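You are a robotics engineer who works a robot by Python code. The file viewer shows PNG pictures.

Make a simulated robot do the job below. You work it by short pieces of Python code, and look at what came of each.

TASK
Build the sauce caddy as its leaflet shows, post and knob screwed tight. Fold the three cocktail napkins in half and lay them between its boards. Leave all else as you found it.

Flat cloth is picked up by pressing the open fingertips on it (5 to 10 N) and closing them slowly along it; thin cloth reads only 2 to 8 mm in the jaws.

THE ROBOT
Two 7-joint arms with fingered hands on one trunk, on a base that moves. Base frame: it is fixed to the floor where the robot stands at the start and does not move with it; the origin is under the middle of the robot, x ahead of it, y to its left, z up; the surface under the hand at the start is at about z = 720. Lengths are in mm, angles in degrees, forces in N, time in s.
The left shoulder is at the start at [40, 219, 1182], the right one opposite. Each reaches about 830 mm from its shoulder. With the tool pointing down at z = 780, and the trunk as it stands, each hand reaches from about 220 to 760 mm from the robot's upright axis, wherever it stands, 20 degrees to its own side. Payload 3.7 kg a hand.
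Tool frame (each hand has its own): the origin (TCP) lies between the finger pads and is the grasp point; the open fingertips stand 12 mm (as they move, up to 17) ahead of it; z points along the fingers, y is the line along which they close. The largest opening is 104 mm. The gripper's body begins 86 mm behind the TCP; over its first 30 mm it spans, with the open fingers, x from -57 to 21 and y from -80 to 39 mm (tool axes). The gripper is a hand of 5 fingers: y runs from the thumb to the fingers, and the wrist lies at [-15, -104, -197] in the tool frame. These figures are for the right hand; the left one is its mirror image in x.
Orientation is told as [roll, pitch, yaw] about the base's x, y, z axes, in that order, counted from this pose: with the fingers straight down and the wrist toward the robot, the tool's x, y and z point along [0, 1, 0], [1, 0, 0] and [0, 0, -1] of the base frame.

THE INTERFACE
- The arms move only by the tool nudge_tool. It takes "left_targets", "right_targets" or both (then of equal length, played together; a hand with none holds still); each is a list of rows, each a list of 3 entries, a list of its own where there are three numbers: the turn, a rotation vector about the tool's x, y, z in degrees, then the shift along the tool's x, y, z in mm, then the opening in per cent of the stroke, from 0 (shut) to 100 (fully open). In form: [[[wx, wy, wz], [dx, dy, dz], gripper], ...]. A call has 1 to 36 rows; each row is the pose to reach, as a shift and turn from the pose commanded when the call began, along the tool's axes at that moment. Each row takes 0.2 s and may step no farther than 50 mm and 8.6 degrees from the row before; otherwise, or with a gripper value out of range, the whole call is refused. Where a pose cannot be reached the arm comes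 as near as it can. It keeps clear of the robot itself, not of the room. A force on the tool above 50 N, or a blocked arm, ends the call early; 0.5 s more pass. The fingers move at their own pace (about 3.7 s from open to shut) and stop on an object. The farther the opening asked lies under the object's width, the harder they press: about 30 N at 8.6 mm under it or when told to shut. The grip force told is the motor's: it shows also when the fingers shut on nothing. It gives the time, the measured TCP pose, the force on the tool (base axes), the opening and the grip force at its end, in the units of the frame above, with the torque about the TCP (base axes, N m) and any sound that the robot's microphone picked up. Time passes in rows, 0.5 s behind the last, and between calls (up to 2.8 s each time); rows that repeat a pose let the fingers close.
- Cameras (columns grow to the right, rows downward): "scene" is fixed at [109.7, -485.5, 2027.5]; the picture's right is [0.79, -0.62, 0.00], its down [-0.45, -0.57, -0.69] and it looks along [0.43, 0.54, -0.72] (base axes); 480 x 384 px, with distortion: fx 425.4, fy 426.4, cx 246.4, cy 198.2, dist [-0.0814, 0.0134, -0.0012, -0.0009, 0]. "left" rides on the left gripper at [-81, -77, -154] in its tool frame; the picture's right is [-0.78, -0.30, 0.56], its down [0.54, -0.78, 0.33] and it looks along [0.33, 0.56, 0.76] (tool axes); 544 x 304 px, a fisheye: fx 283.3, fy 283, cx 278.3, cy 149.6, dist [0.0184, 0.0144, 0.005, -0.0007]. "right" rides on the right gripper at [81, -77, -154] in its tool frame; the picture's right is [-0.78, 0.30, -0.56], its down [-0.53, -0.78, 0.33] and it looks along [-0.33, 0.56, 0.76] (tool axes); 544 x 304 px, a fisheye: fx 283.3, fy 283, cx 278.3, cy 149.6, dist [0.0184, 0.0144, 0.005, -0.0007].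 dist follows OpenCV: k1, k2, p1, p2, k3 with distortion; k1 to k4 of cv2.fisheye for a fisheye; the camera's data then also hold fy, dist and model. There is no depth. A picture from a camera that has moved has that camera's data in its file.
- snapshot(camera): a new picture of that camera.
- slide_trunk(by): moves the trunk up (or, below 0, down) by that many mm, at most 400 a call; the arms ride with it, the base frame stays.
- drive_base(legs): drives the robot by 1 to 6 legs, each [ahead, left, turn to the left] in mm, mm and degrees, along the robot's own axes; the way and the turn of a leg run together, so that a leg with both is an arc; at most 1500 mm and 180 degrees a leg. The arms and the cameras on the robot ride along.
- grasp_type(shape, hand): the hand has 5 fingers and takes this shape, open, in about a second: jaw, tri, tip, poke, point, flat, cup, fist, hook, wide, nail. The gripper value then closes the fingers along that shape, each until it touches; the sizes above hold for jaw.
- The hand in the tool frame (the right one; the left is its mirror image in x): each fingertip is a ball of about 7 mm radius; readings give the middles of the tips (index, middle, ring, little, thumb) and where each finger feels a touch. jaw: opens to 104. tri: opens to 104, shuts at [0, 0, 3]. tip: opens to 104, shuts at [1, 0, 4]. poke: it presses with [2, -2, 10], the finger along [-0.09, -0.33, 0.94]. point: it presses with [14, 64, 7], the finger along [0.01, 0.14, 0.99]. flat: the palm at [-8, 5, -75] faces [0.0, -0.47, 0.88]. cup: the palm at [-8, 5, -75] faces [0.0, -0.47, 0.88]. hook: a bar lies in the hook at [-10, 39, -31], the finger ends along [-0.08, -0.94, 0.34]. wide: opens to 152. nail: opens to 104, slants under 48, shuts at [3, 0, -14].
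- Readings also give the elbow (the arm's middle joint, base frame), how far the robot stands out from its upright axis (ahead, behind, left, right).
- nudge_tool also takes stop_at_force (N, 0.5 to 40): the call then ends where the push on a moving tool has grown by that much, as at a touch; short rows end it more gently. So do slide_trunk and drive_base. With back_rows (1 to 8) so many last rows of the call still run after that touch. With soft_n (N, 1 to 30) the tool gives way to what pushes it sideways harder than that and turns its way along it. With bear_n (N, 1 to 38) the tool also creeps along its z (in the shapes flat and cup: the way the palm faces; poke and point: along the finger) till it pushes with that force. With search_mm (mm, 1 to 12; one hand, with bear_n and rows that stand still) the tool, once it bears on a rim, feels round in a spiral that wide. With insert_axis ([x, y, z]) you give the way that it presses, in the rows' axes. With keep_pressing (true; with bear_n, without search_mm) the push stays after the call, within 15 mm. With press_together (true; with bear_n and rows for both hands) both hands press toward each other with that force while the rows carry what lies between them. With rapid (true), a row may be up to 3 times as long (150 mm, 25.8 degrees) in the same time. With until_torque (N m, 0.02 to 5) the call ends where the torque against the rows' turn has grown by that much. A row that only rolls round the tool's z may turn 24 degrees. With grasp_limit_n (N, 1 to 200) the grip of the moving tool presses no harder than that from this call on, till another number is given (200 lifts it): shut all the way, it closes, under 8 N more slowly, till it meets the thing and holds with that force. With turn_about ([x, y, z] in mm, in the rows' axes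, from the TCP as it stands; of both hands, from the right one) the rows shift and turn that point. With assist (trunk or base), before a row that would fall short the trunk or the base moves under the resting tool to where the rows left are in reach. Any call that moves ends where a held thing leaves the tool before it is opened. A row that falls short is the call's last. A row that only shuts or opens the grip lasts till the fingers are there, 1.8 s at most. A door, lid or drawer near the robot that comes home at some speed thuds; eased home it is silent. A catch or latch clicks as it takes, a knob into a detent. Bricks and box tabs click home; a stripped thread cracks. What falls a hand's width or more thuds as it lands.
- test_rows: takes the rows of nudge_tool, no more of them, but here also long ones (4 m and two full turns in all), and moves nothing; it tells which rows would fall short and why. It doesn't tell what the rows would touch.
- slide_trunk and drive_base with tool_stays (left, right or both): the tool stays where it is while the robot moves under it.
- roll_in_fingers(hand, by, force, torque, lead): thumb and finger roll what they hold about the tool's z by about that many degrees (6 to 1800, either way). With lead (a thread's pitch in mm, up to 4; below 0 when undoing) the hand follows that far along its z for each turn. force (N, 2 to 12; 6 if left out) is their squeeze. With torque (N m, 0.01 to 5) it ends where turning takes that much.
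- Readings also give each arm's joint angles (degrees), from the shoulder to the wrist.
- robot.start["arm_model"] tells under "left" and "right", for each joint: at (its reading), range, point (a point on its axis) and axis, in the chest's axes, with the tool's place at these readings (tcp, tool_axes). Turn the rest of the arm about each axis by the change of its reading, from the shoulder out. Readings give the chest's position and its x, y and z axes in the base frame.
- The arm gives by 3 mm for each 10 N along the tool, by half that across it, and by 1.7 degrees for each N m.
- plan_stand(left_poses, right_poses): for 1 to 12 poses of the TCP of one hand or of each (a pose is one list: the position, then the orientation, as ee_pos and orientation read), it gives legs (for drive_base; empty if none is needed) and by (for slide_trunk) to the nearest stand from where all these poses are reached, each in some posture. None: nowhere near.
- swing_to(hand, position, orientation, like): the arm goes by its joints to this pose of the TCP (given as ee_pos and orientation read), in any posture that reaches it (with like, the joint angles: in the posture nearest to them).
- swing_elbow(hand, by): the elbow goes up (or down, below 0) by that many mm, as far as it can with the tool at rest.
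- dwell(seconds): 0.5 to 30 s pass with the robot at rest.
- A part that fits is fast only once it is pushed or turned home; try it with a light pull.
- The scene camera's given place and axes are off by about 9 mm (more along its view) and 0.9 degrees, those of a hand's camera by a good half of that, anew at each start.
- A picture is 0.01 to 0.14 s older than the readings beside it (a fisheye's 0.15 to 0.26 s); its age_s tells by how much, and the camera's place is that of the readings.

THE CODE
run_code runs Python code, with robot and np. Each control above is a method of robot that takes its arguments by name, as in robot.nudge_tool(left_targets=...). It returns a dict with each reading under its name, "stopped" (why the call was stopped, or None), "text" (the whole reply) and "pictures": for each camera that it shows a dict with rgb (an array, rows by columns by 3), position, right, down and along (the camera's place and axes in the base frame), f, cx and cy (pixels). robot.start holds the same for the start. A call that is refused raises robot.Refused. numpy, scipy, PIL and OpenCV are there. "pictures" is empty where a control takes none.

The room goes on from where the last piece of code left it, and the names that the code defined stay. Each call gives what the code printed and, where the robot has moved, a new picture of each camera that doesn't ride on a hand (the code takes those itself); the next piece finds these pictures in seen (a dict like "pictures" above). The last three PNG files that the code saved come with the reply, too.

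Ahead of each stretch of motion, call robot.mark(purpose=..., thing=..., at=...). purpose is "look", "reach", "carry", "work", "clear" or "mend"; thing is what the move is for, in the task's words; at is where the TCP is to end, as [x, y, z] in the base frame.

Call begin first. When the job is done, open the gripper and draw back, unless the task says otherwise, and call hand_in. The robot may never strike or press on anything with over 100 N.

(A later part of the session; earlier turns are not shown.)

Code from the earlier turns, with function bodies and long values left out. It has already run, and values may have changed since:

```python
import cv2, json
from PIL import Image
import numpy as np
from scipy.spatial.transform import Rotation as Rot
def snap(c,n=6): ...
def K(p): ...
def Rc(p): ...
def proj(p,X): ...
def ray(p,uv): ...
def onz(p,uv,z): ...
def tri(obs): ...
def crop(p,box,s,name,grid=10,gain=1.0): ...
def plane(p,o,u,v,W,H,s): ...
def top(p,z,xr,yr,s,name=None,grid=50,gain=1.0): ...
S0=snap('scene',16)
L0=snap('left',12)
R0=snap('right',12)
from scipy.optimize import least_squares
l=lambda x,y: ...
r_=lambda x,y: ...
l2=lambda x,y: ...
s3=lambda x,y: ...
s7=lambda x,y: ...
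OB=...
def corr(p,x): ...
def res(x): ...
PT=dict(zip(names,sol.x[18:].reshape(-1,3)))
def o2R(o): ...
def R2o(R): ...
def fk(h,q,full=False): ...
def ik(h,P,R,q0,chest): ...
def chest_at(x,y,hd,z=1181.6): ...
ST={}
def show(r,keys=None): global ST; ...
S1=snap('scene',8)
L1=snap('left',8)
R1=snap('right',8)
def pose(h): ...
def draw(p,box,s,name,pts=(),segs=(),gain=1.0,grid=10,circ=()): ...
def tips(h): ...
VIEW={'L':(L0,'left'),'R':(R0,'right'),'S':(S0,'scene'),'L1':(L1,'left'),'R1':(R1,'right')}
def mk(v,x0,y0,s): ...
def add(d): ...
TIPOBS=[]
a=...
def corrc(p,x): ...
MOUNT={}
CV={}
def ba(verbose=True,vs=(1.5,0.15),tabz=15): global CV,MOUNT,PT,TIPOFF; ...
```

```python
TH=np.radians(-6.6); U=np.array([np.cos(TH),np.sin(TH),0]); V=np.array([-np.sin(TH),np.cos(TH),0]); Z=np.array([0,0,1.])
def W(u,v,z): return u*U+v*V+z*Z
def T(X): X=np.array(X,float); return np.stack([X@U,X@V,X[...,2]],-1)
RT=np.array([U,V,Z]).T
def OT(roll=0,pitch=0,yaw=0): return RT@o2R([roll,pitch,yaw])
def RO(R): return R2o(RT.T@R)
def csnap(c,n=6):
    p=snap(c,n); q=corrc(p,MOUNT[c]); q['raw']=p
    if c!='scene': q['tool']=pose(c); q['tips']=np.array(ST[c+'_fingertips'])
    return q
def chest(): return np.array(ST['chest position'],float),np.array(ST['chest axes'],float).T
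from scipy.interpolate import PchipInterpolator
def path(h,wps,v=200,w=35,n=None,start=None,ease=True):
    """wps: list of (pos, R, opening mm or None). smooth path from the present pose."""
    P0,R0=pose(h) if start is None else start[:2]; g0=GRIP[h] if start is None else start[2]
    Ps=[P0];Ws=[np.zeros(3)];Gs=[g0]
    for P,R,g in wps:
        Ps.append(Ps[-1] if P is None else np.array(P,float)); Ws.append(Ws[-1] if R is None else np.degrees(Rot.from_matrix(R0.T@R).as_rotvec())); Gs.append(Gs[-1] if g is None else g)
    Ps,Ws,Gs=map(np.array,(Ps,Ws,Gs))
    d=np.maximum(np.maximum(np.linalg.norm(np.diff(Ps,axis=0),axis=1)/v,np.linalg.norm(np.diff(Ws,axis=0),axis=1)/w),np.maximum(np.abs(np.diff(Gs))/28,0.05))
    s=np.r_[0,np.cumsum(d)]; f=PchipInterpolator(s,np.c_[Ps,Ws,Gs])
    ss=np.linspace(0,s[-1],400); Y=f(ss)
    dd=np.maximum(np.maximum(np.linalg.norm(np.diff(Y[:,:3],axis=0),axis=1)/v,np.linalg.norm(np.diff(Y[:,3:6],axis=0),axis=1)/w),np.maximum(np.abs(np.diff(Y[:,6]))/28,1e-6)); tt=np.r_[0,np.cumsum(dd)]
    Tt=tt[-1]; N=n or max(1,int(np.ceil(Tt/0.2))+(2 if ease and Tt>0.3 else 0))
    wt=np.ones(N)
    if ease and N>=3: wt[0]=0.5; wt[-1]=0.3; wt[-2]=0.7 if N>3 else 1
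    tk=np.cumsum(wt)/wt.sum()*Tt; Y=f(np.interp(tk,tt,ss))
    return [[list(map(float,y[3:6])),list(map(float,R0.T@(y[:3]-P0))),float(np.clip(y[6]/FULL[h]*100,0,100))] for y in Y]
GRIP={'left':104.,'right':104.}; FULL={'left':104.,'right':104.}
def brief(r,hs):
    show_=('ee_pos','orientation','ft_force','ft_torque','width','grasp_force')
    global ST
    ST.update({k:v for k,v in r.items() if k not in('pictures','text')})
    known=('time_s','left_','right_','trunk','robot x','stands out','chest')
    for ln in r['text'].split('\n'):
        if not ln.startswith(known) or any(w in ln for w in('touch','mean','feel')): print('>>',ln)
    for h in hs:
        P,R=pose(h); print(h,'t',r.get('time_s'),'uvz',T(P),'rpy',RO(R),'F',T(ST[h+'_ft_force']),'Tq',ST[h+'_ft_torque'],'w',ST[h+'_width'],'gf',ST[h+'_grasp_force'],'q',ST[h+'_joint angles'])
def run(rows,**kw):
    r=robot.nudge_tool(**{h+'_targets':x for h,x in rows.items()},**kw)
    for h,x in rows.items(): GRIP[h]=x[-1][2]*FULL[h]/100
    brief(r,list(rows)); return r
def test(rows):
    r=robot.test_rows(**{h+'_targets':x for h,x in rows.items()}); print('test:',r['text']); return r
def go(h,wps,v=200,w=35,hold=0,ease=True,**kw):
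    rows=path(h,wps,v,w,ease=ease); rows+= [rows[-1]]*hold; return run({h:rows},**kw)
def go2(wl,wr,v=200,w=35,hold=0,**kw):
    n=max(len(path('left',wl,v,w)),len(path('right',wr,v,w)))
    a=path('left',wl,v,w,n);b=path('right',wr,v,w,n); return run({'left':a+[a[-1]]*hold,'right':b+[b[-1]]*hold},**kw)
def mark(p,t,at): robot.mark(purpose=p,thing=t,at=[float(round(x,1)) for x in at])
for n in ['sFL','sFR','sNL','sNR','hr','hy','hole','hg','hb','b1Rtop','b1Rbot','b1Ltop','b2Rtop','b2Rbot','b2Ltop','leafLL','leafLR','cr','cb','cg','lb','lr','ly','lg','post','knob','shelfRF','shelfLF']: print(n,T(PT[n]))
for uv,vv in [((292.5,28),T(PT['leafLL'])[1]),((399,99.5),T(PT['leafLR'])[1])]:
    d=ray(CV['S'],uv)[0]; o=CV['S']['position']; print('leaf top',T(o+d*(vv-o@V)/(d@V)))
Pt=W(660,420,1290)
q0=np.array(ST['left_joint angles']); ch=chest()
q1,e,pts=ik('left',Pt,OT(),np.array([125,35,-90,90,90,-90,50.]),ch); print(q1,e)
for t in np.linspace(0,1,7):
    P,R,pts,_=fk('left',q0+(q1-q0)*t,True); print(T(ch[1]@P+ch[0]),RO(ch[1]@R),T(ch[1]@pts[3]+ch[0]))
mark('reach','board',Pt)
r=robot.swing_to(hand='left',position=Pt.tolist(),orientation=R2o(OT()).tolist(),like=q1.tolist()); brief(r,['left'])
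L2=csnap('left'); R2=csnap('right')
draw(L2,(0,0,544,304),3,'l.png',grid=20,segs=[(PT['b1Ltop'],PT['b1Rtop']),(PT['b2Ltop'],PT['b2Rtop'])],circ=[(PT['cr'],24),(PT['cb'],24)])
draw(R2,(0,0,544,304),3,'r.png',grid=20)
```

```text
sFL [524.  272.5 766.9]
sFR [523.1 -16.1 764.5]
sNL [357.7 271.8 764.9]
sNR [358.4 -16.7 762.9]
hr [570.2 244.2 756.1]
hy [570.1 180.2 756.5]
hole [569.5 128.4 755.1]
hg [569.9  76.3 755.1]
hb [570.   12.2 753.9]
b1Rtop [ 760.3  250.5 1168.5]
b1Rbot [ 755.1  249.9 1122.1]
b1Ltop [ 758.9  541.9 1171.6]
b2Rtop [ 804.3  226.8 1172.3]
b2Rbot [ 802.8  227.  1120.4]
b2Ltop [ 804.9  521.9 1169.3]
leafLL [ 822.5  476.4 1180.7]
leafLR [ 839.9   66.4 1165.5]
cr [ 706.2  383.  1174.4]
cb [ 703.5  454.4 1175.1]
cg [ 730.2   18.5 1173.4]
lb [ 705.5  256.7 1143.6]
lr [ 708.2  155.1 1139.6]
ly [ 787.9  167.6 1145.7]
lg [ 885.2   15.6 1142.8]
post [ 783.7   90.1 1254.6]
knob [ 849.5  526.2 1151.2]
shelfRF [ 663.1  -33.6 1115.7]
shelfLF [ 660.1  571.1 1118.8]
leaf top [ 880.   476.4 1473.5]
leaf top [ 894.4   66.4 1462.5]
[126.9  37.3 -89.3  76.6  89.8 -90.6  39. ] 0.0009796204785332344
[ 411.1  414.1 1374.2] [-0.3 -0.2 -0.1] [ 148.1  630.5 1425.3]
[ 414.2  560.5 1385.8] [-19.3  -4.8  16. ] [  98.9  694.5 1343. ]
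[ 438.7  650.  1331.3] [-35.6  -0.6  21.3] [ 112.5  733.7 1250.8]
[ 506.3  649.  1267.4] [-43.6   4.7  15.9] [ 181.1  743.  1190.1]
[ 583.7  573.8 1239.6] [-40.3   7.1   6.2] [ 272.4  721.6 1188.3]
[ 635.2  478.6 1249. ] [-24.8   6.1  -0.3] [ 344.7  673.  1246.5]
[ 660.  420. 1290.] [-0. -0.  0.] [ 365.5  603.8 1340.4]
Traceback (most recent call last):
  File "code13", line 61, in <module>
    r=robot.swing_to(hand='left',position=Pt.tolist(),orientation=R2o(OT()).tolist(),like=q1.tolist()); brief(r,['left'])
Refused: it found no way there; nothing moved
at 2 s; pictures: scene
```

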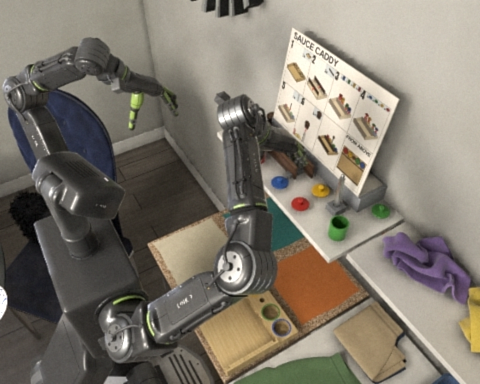

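```python
def rowsto(h,wps):
    P0,R0=pose(h); return [[list(map(float,np.degrees(Rot.from_matrix(R0.T@R).as_rotvec()))),list(map(float,R0.T@(np.array(P)-P0))),50.] for P,R in wps]
test({'left':rowsto('left',[(W(660,420,1290),OT()),(W(758,412,1230),OT()),(W(758,412,1162),OT()),(W(758,412,1240),OT()),(W(560,380,1220),OT()),(W(500,300,950),OT()),(W(524,145,830),OT()),(W(524,145,772),OT())])})
ch=chest(); q0=np.array(ST['left_joint angles'])
for Pt in [W(660,420,1290),W(600,480,1290),W(560,500,1290),W(520,460,1300),W(600,520,1260)]:
  for qq in [[125,35,-90,90,90,-90,50.],[150,50,-120,90,110,-90,50.],[100,60,-60,90,90,-90,50.]]:
    q1,e,pts=ik('left',Pt,OT(),np.array(qq),ch)
    Ps=np.array([ch[1]@fk('left',q0+(q1-q0)*t)[0]+ch[0] for t in np.linspace(0,1,21)]); d=(Ps[-1]-Ps[0]);d/=np.linalg.norm(d)
    print(T(Pt),q1,round(e,1),'dev',np.linalg.norm(np.cross(Ps-Ps[0],d),axis=1).max().round(),'sink',(Pt[2]-Ps[:,2].min()).round())
```

```text
test: left hand would fall short: row 2, 3, 4, 5, 6, 7, 8 (row 2: joint 2 at its end (1 is at the shoulder); short by 60.0 mm and 0.0 degrees; another posture of the arm reaches the last pose; with assist the robot looks for a place from which the rows are in reach)
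left fingertips at the last pose, as now bent (base frame): [[592.0, 70.0, 770.0], [595.0, 87.0, 769.0], [598.0, 104.0, 773.0], [597.0, 119.0, 792.0], [477.0, 90.0, 771.0]]
[ 660.  420. 1290.] [126.9  37.3 -89.3  76.6  89.8 -90.6  39. ] 0.0 dev 250.0 sink 51.0
[ 660.  420. 1290.] [ 142.    34.7 -115.1   76.6  106.2  -77.2   37.1] 0.0 dev 230.0 sink 47.0
[ 660.  420. 1290.] [ 115.6   35.7  -70.    76.6   77.8 -100.5   37.9] 0.0 dev 266.0 sink 57.0
[ 600.  480. 1290.] [130.2  50.8 -87.4  89.2  92.  -95.   38.4] 0.0 dev 217.0 sink 40.0
[ 600.  480. 1290.] [ 149.5   48.2 -116.2   89.2  105.1  -81.3   36.3] 0.0 dev 202.0 sink 37.0
[ 600.  480. 1290.] [ 115.3   48.5  -65.3   89.2   81.8 -105.6   37.8] 0.0 dev 226.0 sink 43.0
[ 560.  500. 1290.] [132.4  57.1 -85.8  96.2  93.9 -98.3  39.2] 0.0 dev 196.0 sink 34.0
[ 560.  500. 1290.] [ 154.2   54.7 -116.1   96.2  105.   -85.1   37. ] 0.0 dev 186.0 sink 32.0
[ 560.  500. 1290.] [ 115.5   54.4  -62.2   96.2   85.1 -108.9   39.1] 0.0 dev 201.0 sink 37.0
[ 520.  460. 1300.] [ 135.7   55.2  -83.7  102.8   98.  -101.8   48.5] 0.0 dev 195.0 sink 32.0
[ 520.  460. 1300.] [ 158.1   53.2 -113.7  102.8  108.1  -88.    45.3] 0.0 dev 186.0 sink 26.0
[ 520.  460. 1300.] [ 120.3   52.5  -62.9  102.8   90.8 -112.    49.4] 0.0 dev 199.0 sink 37.0
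[ 600.  520. 1260.] [127.8  57.7 -88.4  92.4  90.6 -92.2  34.5] 0.0 dev 201.0 sink 27.0
[ 600.  520. 1260.] [ 148.9   54.9 -118.5   92.4  102.2  -79.4   33.1] 0.0 dev 190.0 sink 27.0
[ 600.  520. 1260.] [ 110.8   55.4  -64.1   92.4   81.2 -102.6   33.8] 0.0 dev 207.0 sink 28.0
at 2 s; pictures: scene
```

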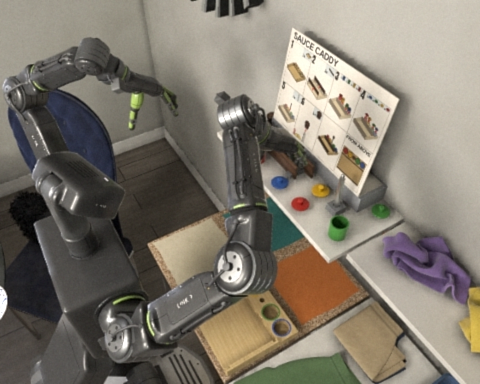

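```python
Pt=W(570,500,1280)
q1,e,pts=ik('left',Pt,OT(),np.array([142,55,-102,95,99,-91,38.]),chest()); print(q1,e)
mark('reach','board',Pt)
r=robot.swing_to(hand='left',position=Pt.tolist(),orientation=R2o(OT()).tolist(),like=q1.tolist()); brief(r,['left'])
L2=csnap('left')
test({'left':rowsto('left',[(W(660,420,1290),OT()),(W(758,412,1230),OT()),(W(758,412,1162),OT()),(W(758,412,1240),OT()),(W(560,380,1220),OT()),(W(500,300,950),OT()),(W(524,145,830),OT()),(W(524,145,772),OT())])})
draw(L2,(0,0,544,304),3,'l.png',grid=20,segs=[(PT['b1Ltop'],PT['b1Rtop']),(PT['b2Ltop'],PT['b2Rtop'])],circ=[(PT['cr'],24),(PT['cb'],24)])
```

```text
[ 142.2   56.7 -101.8   96.1   98.4  -90.    38.4] 0.00011596055428983841
Traceback (most recent call last):
  File "code15", line 5, in <module>
    r=robot.swing_to(hand='left',position=Pt.tolist(),orientation=R2o(OT()).tolist(),like=q1.tolist()); brief(r,['left'])
Refused: it found no way there; nothing moved
at 2 s; pictures: scene
```

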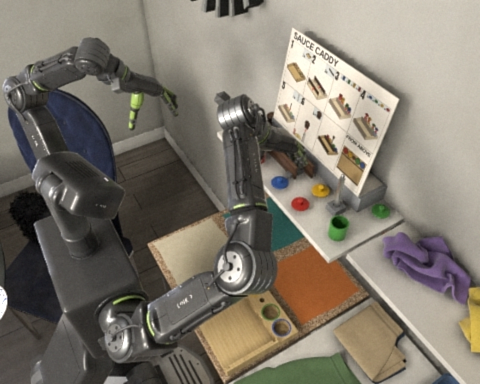

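```python
ch=chest(); q0=np.array(ST['left_joint angles']); done=False
for Pt,R in [(W(570,550,1250),OT()),(W(560,580,1240),OT(-10)),(W(540,600,1240),OT(-15)),(W(520,620,1240),OT(-20)),(W(500,630,1240),OT(-30,0,10))]:
    q1,e,pts=ik('left',Pt,R,np.array([135,65,-95,95,99,-91,38.]),ch)
    Ps=np.array([ch[1]@fk('left',q0+(q1-q0)*t)[0]+ch[0] for t in np.linspace(0,1,21)]); d=(Ps[-1]-Ps[0]);d/=np.linalg.norm(d)
    print(T(Pt),q1,round(e,1),'dev',np.linalg.norm(np.cross(Ps-Ps[0],d),axis=1).max().round(),'sink',(Pt[2]-Ps[:,2].min()).round())
    try:
        mark('reach','board',Pt)
        r=robot.swing_to(hand='left',position=Pt.tolist(),orientation=R2o(R).tolist(),like=q1.tolist()); brief(r,['left']); done=True; break
    except robot.Refused as e: print(e)
if done:
    L2=csnap('left')
    test({'left':rowsto('left',[(W(660,420,1290),OT()),(W(758,412,1230),OT()),(W(758,412,1162),OT()),(W(758,412,1240),OT()),(W(560,380,1220),OT()),(W(500,300,950),OT()),(W(524,145,830),OT()),(W(524,145,772),OT())])})
    draw(L2,(0,0,544,304),3,'l.png',grid=20,segs=[(PT['b1Ltop'],PT['b1Rtop']),(PT['b2Ltop'],PT['b2Rtop'])],circ=[(PT['cr'],24),(PT['cb'],24)])
```

```text
[ 570.  550. 1250.] [135.2  64.9 -96.1  97.8  93.7 -90.7  32.5] 0.0 dev 180.0 sink 20.0
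left t 8.2 uvz [ 569.9  549.7 1249.9] rpy [-0.3  0.   0.1] F [-0.1 -0.1 -0.2] Tq [0.02, -0.02, 0.01] w 103.7 gf 0.0 q [129.8, 65.2, -88.9, 98.1, 91.9, -93.3, 33.0]
test: every row is in reach
left fingertips at the last pose, as now bent (base frame): [[594.0, 74.0, 767.0], [597.0, 91.0, 766.0], [600.0, 107.0, 770.0], [599.0, 123.0, 789.0], [478.0, 94.0, 768.0]]
at 8 s; pictures: scene, l.png
```

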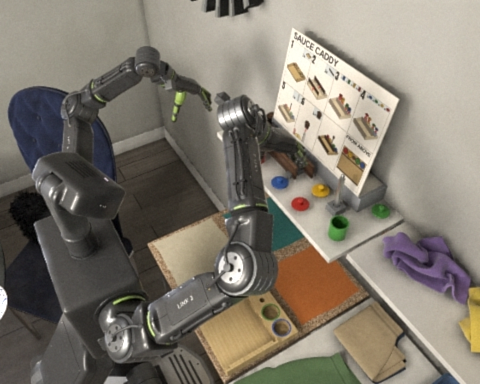

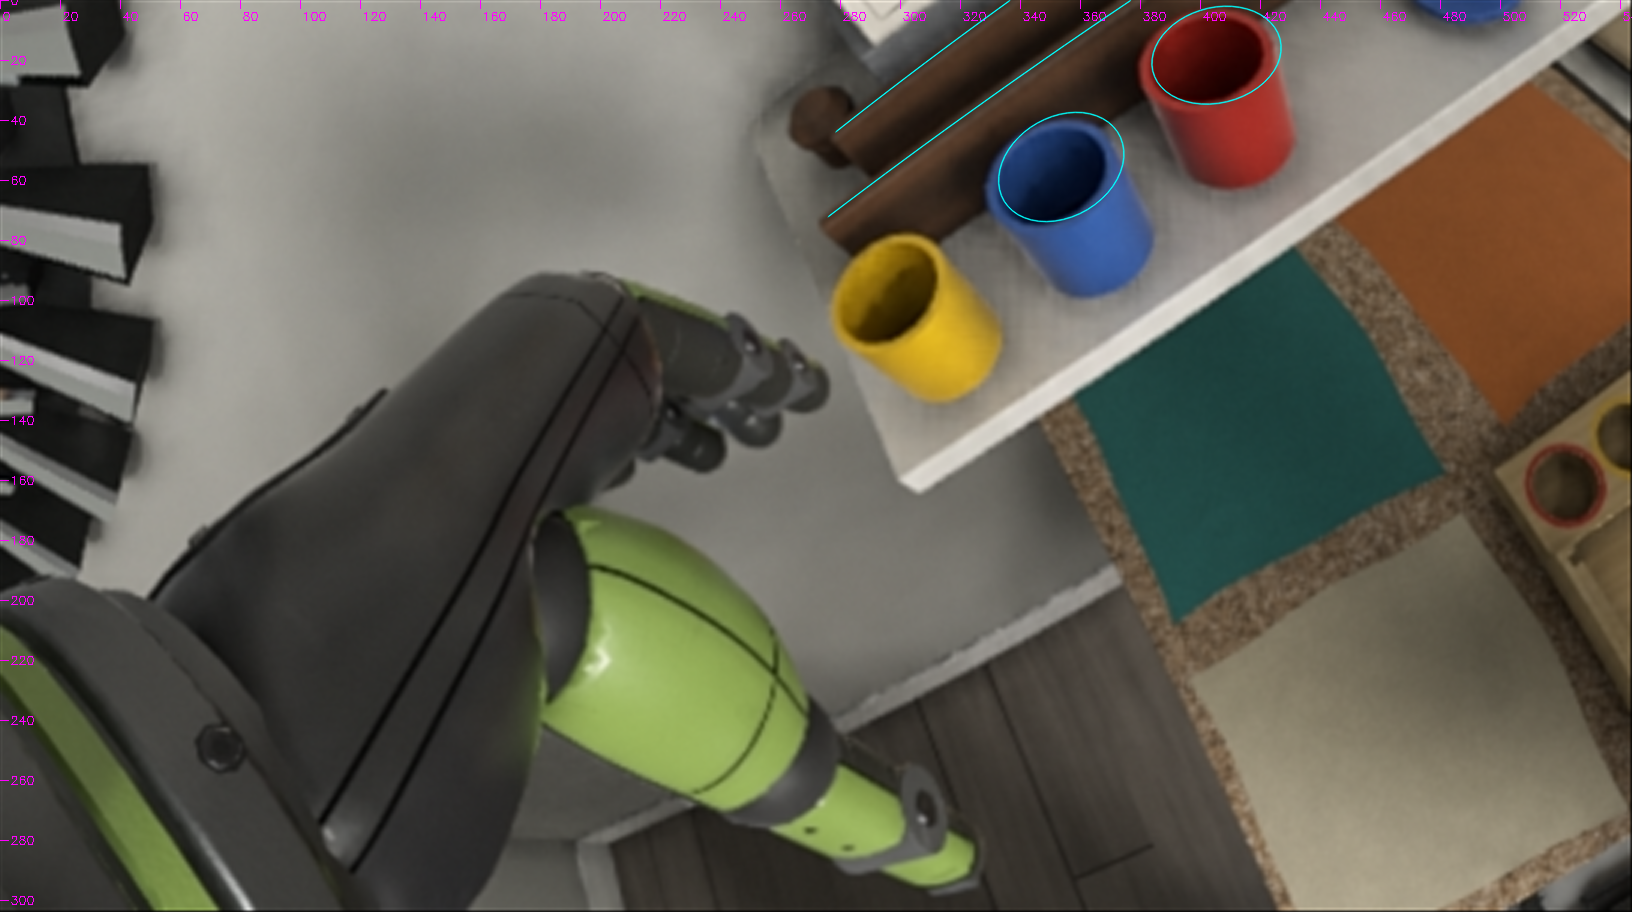

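```python
Pt=W(756,414,1208)
mark('reach','board',Pt)
go('left',[(W(690,450,1250),OT(),60),(Pt,OT(),24)])
L3=csnap('left'); R3=csnap('right'); S3=csnap('scene')
print(ST['left_fingertips'])
draw(L3,(0,0,544,304),3,'l.png',grid=20,segs=[(PT['b1Ltop'],PT['b1Rtop']),(PT['b2Ltop'],PT['b2Rtop'])],circ=[(PT['cr'],24),(PT['cb'],24)],pts=tips('left'),gain=1.3)
draw(R3,(0,0,272,152),6,'r.png',grid=20,gain=1.3,pts=tips('left'))
draw(S3,(170,30,330,180),8,'s.png',grid=20,gain=1.3,pts=tips('left'))
```

```text
>> left joints allow a turn about the tool's z of: [60.0, -70.0]
left t 12.5 uvz [ 755.9  413.6 1207.7] rpy [0.2 0.  0.1] F [-0.1  0.1  0. ] Tq [-0.02, -0.03, 0.0] w 24.6 gf 0.0 q [117.0, 30.0, -95.2, 62.8, 86.7, -76.9, 33.4]
[[-6.4, 18.8, 4.6], [10.7, 19.1, 4.4], [27.8, 18.2, -0.4], [42.8, 22.0, -11.3], [0.0, -19.5, 2.5]]
at 13 s; pictures: scene, l.png, r.png, s.png
```

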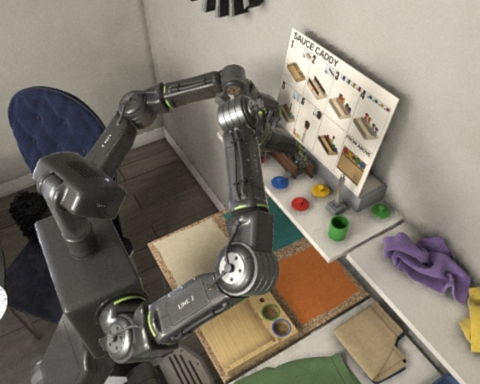

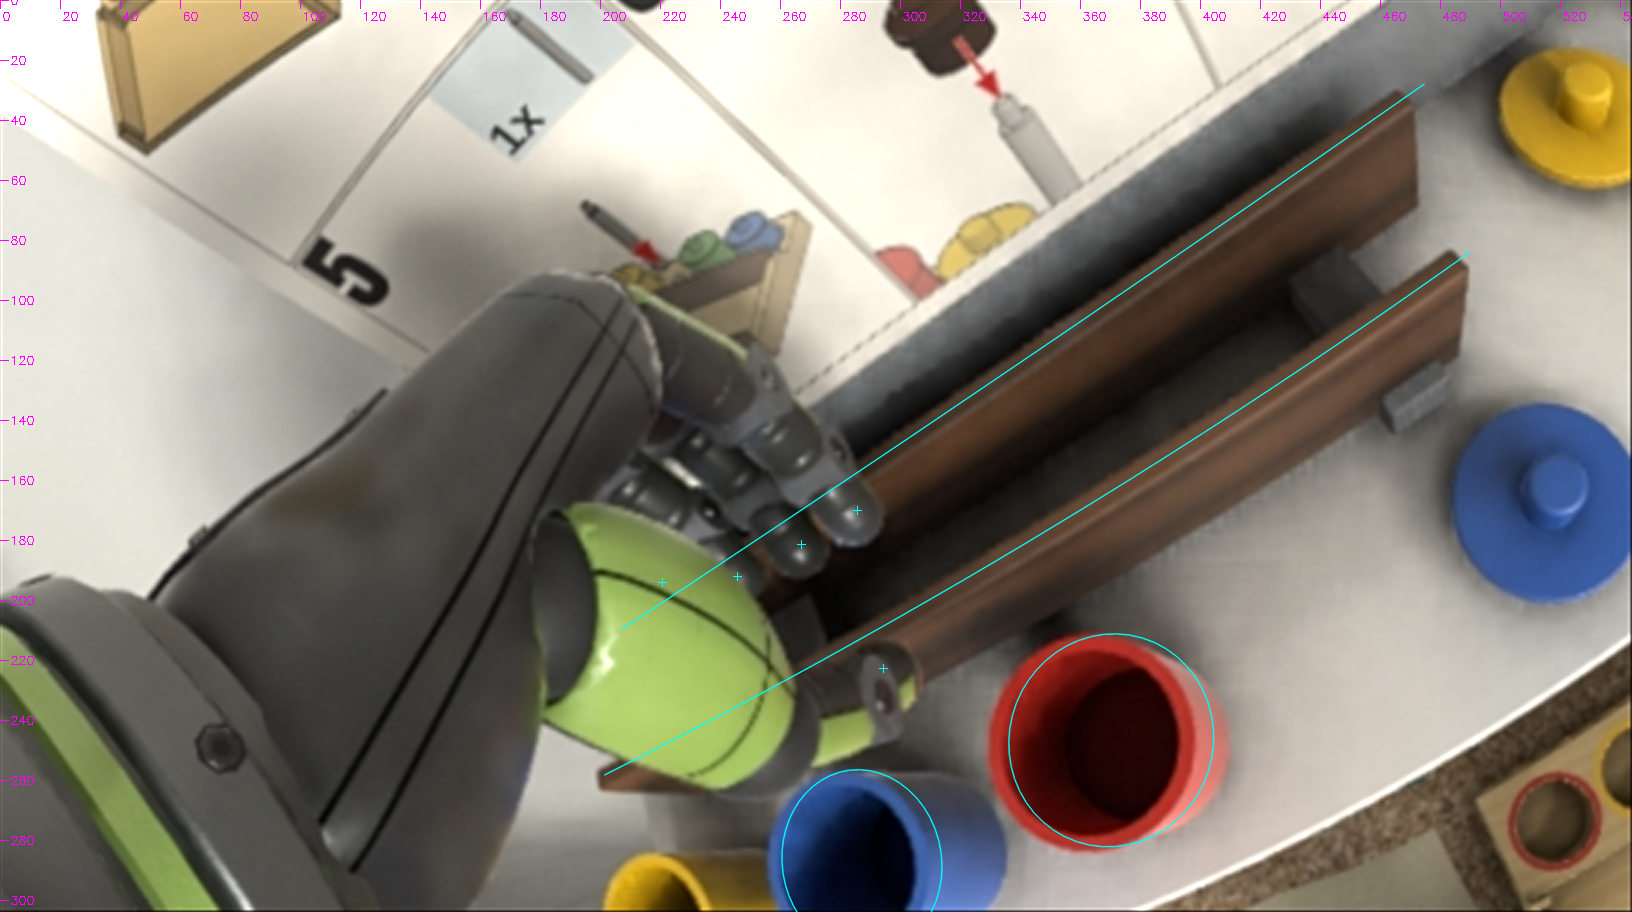

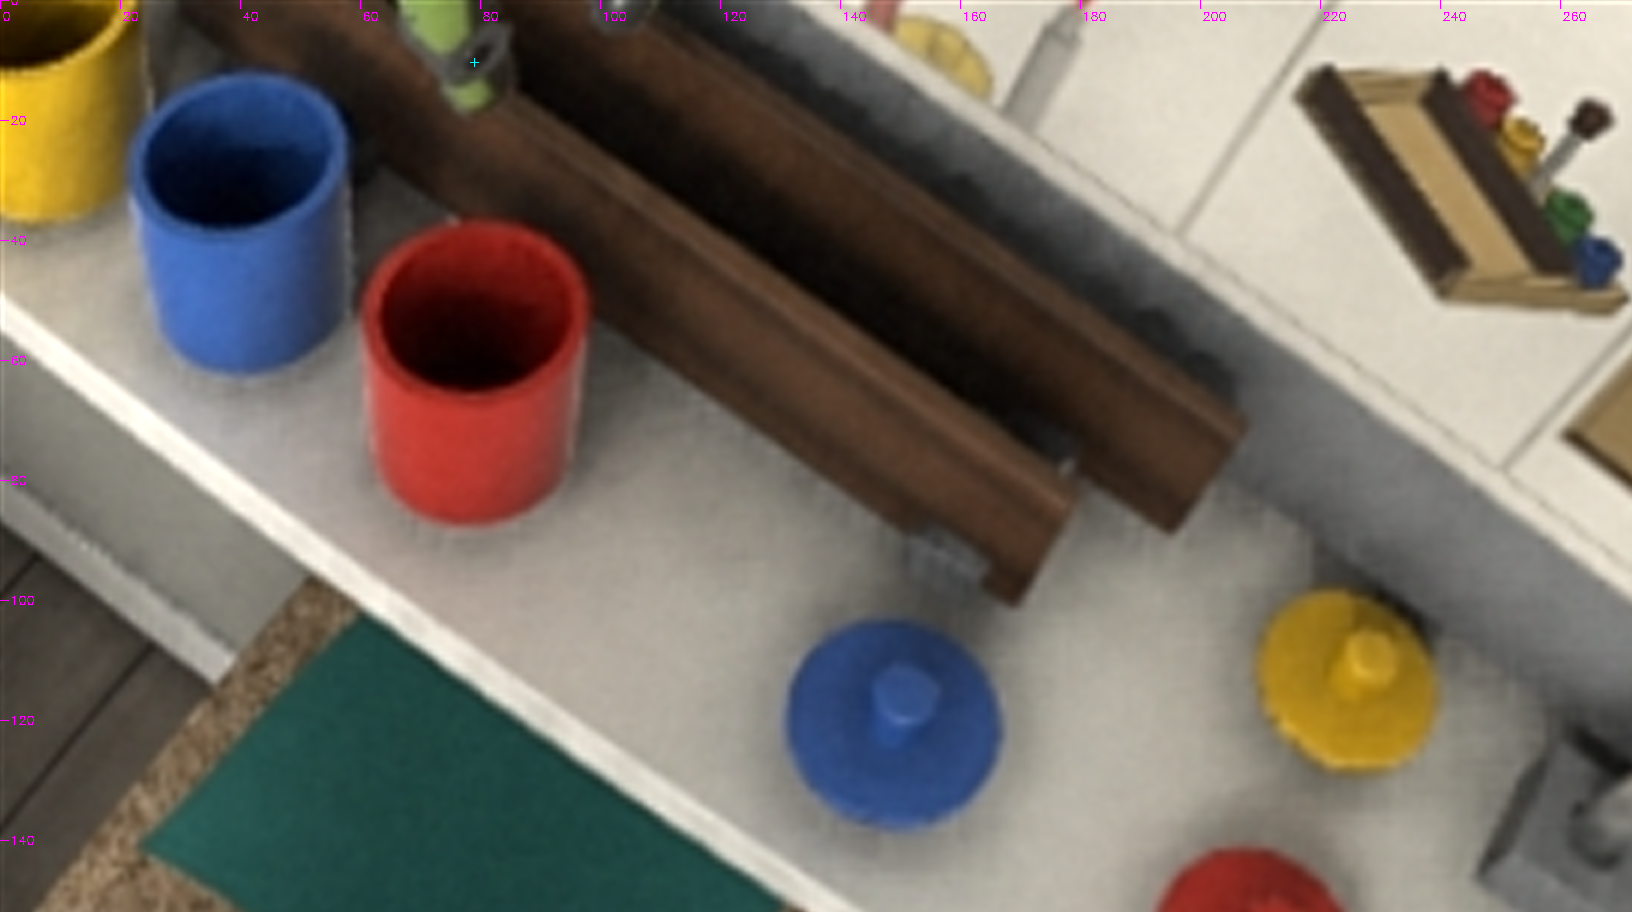

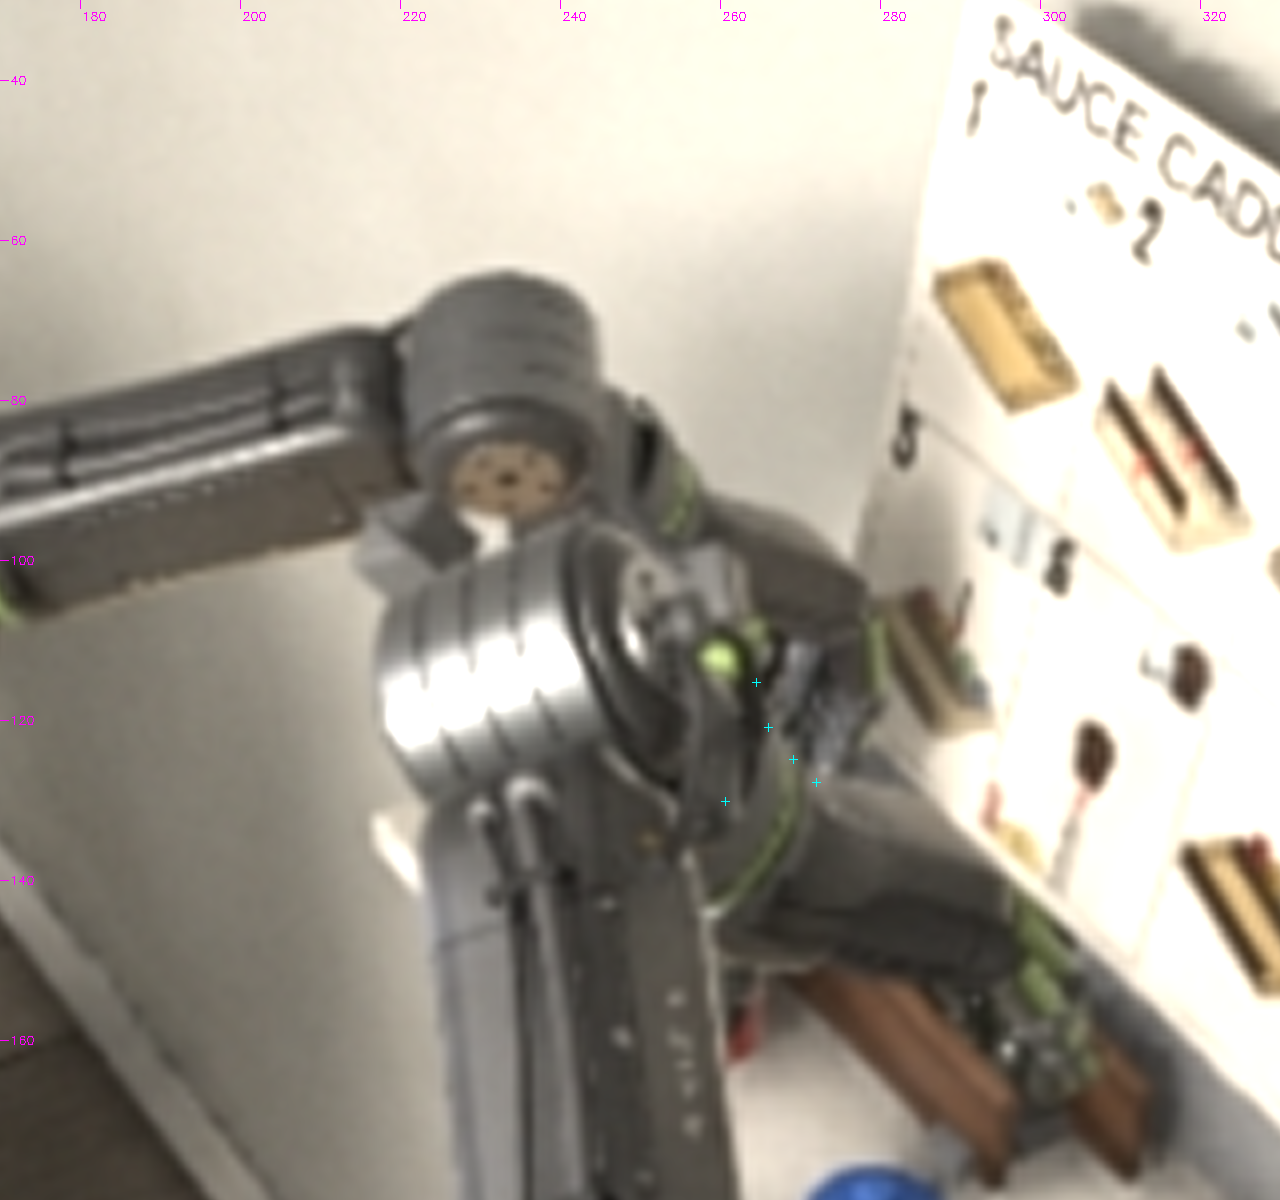

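```python
def grid_on(im,a0,sa,b0,sb,s,grid):
    ov=im.copy(); H,Wd=im.shape[:2]
    As=[a for a in range(-2000,2000,grid) if 0<=(a-a0)*sa*s<Wd]; Bs=[b for b in range(-2000,2000,grid) if 0<=(b-b0)*sb*s<H]
    for a in As: c=int(round((a-a0)*sa*s)); cv2.line(ov,(c,0),(c,H),(255,255,255),1)
    for b in Bs: c=int(round((b-b0)*sb*s)); cv2.line(ov,(0,c),(Wd,c),(255,255,255),1)
    im=cv2.addWeighted(ov,0.3,im,0.7,0)
    for a in As: cv2.putText(im,str(a),(int((a-a0)*sa*s)+2,14),0,0.45,(255,0,255),1)
    for b in Bs: cv2.putText(im,str(b),(2,int((b-b0)*sb*s)-2),0,0.45,(255,0,255),1)
    return im
def topT(p,z,ur,vr,s,name=None,grid=10,gain=1.0,gam=1.0):
    im=plane(p,W(ur[1],vr[1],z),-V,-U,vr[1]-vr[0],ur[1]-ur[0],s)
    im=np.clip(255*(im/255.)**gam*gain,0,255).astype(np.uint8).copy()
    if grid: im=grid_on(im,vr[1],-1,ur[1],-1,s,grid)
    if name: Image.fromarray(im).save(name)
    return im
def frontT(p,u,vr,zr,s,name=None,grid=10,gain=1.0,gam=1.0):
    im=plane(p,W(u,vr[1],zr[1]),-V,-Z,vr[1]-vr[0],zr[1]-zr[0],s)
    im=np.clip(255*(im/255.)**gam*gain,0,255).astype(np.uint8).copy()
    if grid: im=grid_on(im,vr[1],-1,zr[1],-1,s,grid)
    if name: Image.fromarray(im).save(name)
    return im
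def vs(name,*ims):
    w=max(i.shape[1] for i in ims); Image.fromarray(np.vstack([np.pad(i,((0,4),(0,w-i.shape[1]),(0,0))) for i in ims])).save(name)
def hs(name,*ims):
    w=max(i.shape[0] for i in ims); Image.fromarray(np.hstack([np.pad(i,((0,w-i.shape[0]),(0,4),(0,0))) for i in ims])).save(name)
topT(L3,1170,(670,850),(200,570),4.2,'t.png',gam=0.7,grid=20)
hs('l.png',crop(L3,(440,15,510,145),9,None,gain=1.5),crop(L3,(180,220,260,304),9,None,gain=1.5))
hs('l2.png',crop(L2,(250,0,440,170),8,None,gain=1.5))
```

```text
at 13 s; pictures: t.png, l.png, l2.png
```

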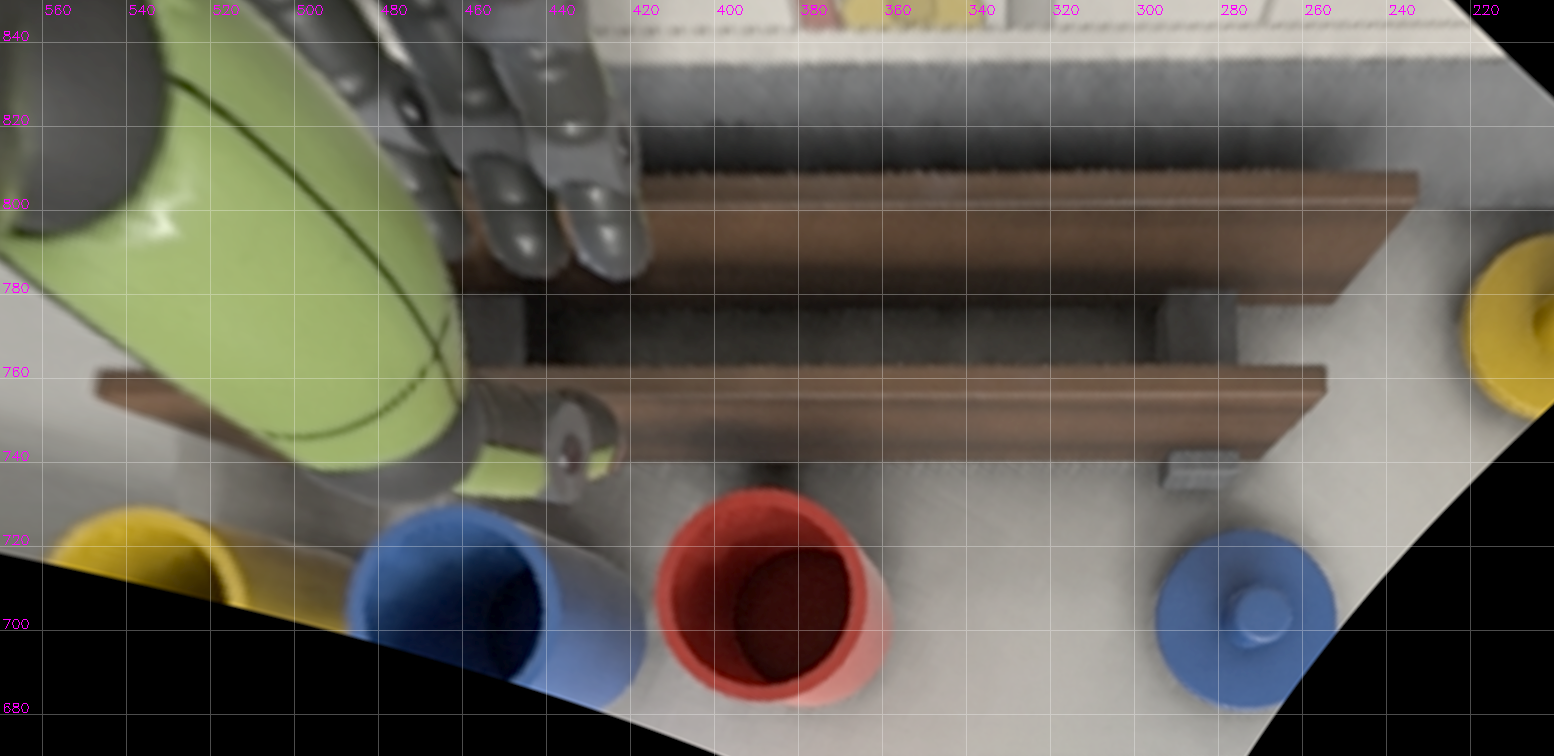

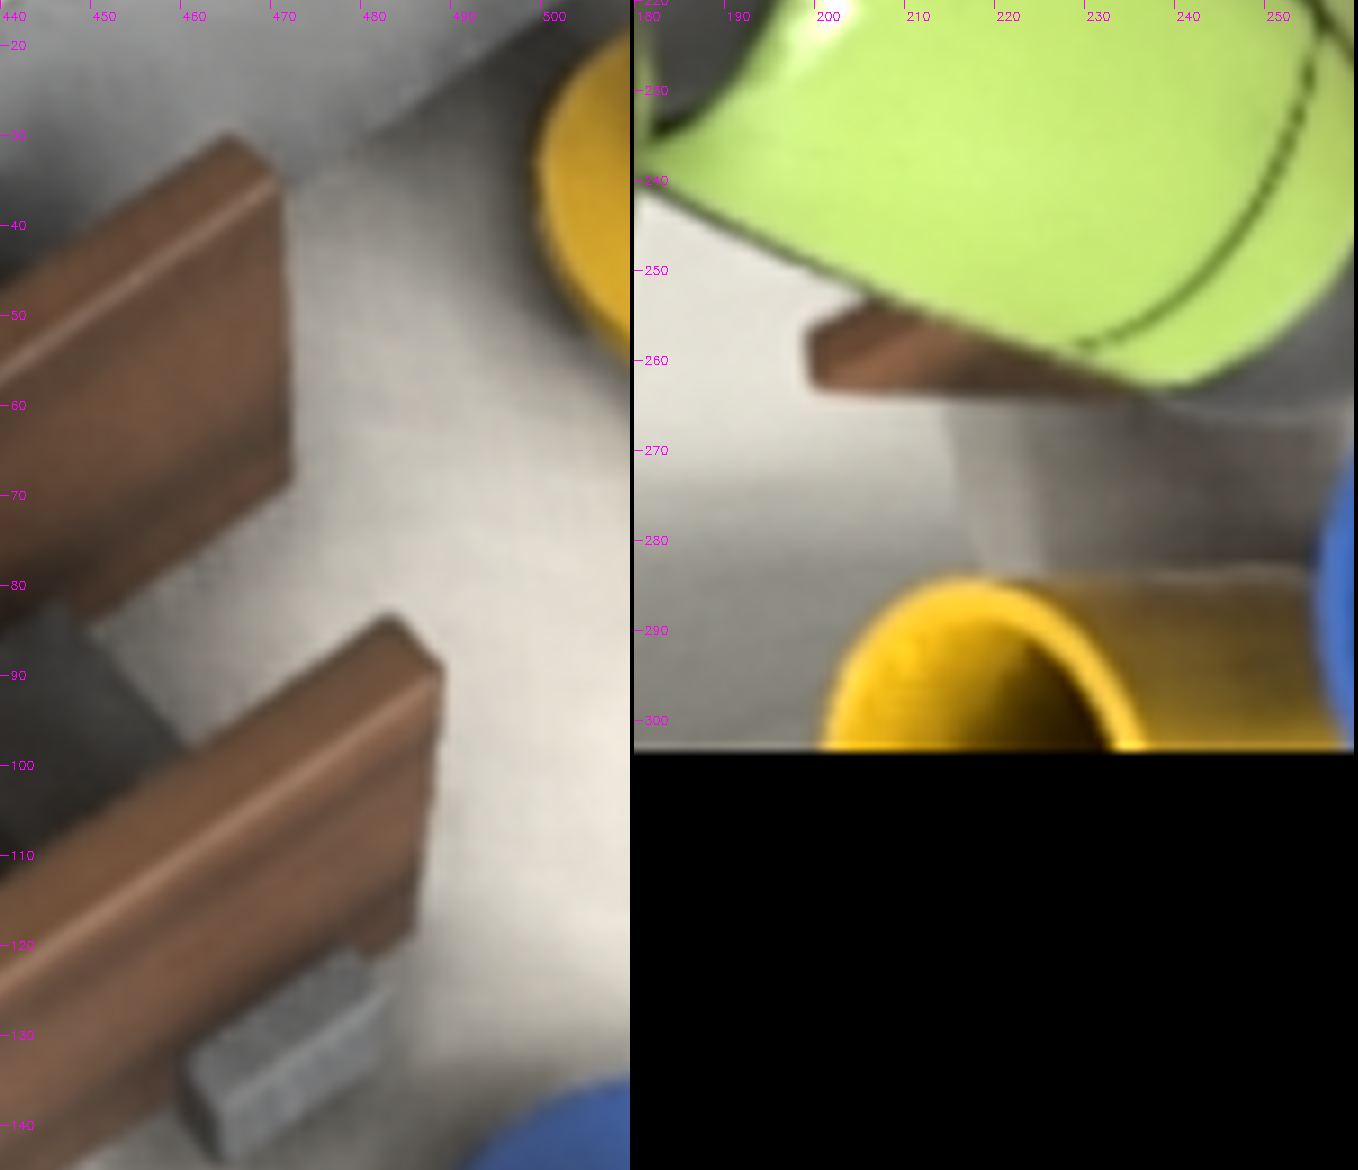

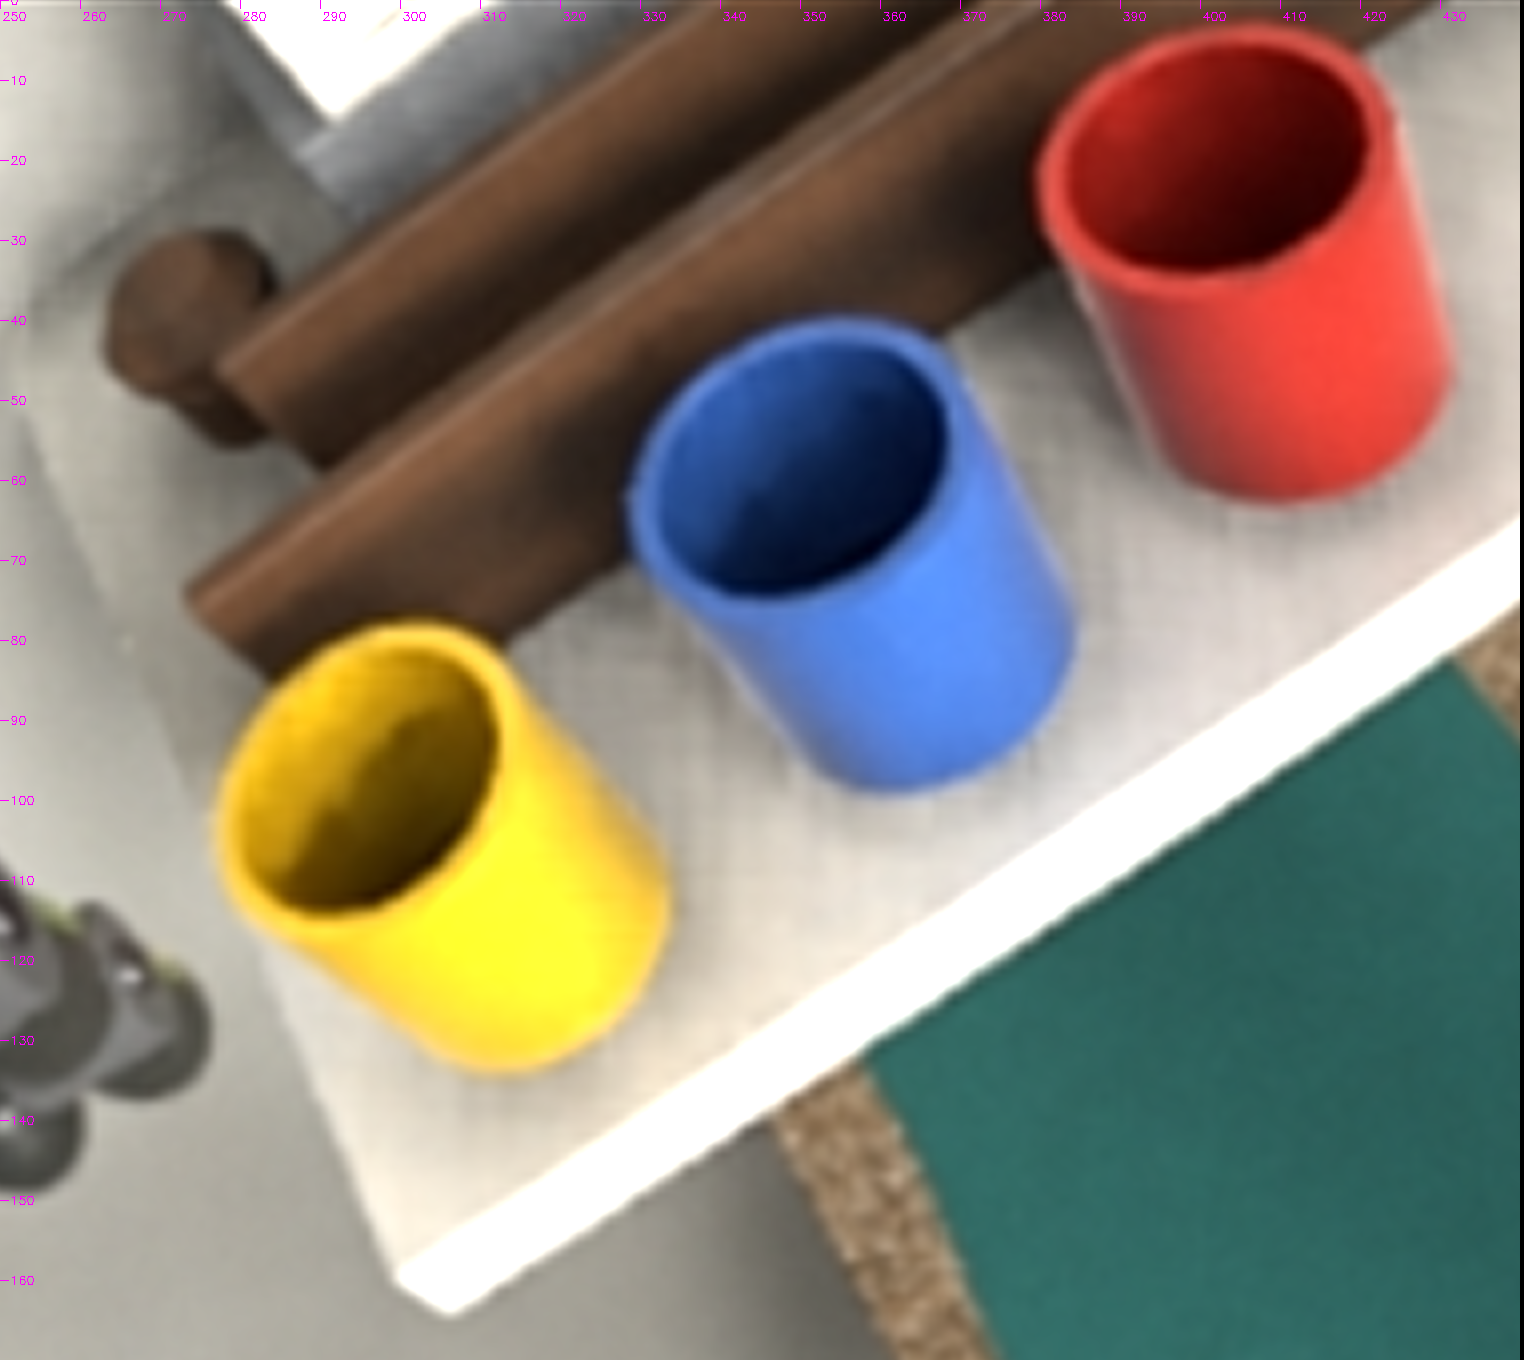

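```python
Pt=W(759,414,1163)
mark('reach','board',Pt)
go('left',[(W(759,414,1190),OT(0,0,-0.1),22),(Pt,OT(0,0,-0.1),20)],v=80,stop_at_force=6)
if not ST['stopped']:
    r=run({'left':[[[0,0,0],[0,0,0],0]]*2}); print(r['text'])
L4=csnap('left')
draw(L4,(0,0,544,304),3,'l.png',grid=20,pts=tips('left'),gain=1.3)
topT(L4,1170,(670,850),(200,570),4.2,'t.png',gam=0.7,grid=20)
```

```text
>> left joints allow a turn about the tool's z of: [60.0, -80.0]
left t 14.7 uvz [ 758.8  415.4 1162.2] rpy [ 0.2  0.  -0.3] F [ 0.2 -0.2  0. ] Tq [0.03, 0.03, 0.01] w 20.5 gf 0.0 q [112.9, 32.8, -95.6, 68.2, 83.7, -73.1, 36.4]
>> left_mean force: [0.42, -0.23, 0.07]
>> left_touch: [[-5.5, 3.8, 4.4], [11.8, 3.9, 4.1], [27.4, 3.0, 0.5], -, [0.3, -4.8, 3.2]]
>> right_mean force: [0.02, -0.03, 0.03]
>> left joints allow a turn about the tool's z of: [60.0, -80.0]
left t 16.4 uvz [ 759.1  415.  1162.7] rpy [ 0.1 -0.1 -0.5] F [ 1.1 -0.2  0.1] Tq [-0.03, -0.05, -0.08] w 0.6 gf 30.9 q [112.9, 32.8, -95.6, 68.2, 83.7, -73.0, 36.2]
time_s: 16.4
left_ee_pos: [801.8, 325.0, 1162.7]
left_orientation: [0.1, -0.1, -7.1]
left_ft_force: [1.1, -0.3, 0.1]
left_mean force: [0.42, -0.23, 0.07]
left_ft_torque: [-0.03, -0.05, -0.08]
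left_width: 0.6
left_grasp_force: 30.9
left_shape: jaw
left_fingertips: [[-5.9, 7.1, 3.9], [11.3, 8.0, 4.4], [26.8, 8.4, 0.5], [42.5, 4.7, -12.4], [-0.1, -9.0, 2.8]]
left_touch: [[-5.5, 3.8, 4.4], [11.8, 3.9, 4.1], [27.4, 3.0, 0.5], -, [0.3, -4.8, 3.2]]
left_joint angles: [112.9, 32.8, -95.6, 68.2, 83.7, -73.0, 36.2]
left_elbow: [474.2, 530.0, 1289.0]
right_ee_pos: [611.8, 68.8, 1334.7]
right_orientation: [0.3, 0.2, -6.7]
right_ft_force: [-0.1, -0.1, -0.1]
right_mean force: [0.02, -0.03, 0.03]
right_ft_torque: [0.01, -0.01, 0.0]
right_width: 103.7
right_grasp_force: 0.0
right_shape: jaw
right_fingertips: [[6.1, 57.5, 2.8], [-10.2, 58.9, 3.8], [-28.9, 58.6, -0.1], [-42.7, 56.7, -18.8], [-0.3, -58.7, 2.0]]
right_joint angles: [134.4, 21.0, -86.9, 76.4, 95.5, -97.1, 56.3]
right_elbow: [357.0, -149.0, 1396.0]
left joints allow a turn about the tool's z of: [60.0, -80.0]
trunk travel left (down, up): [-419.0, 53.0]
robot x, y, heading: [135.5, 190.3, -6.8]
stands out: [690.0, 330.0, 440.0, 380.0]
chest position: [141.6, 191.2, 1182.1]
chest axes: [[0.9937, -0.1116, -0.0031], [0.1116, 0.9937, -0.0005], [0.0032, 0.0002, 1.0]]
at 16 s; pictures: scene, l.png, t.png
```

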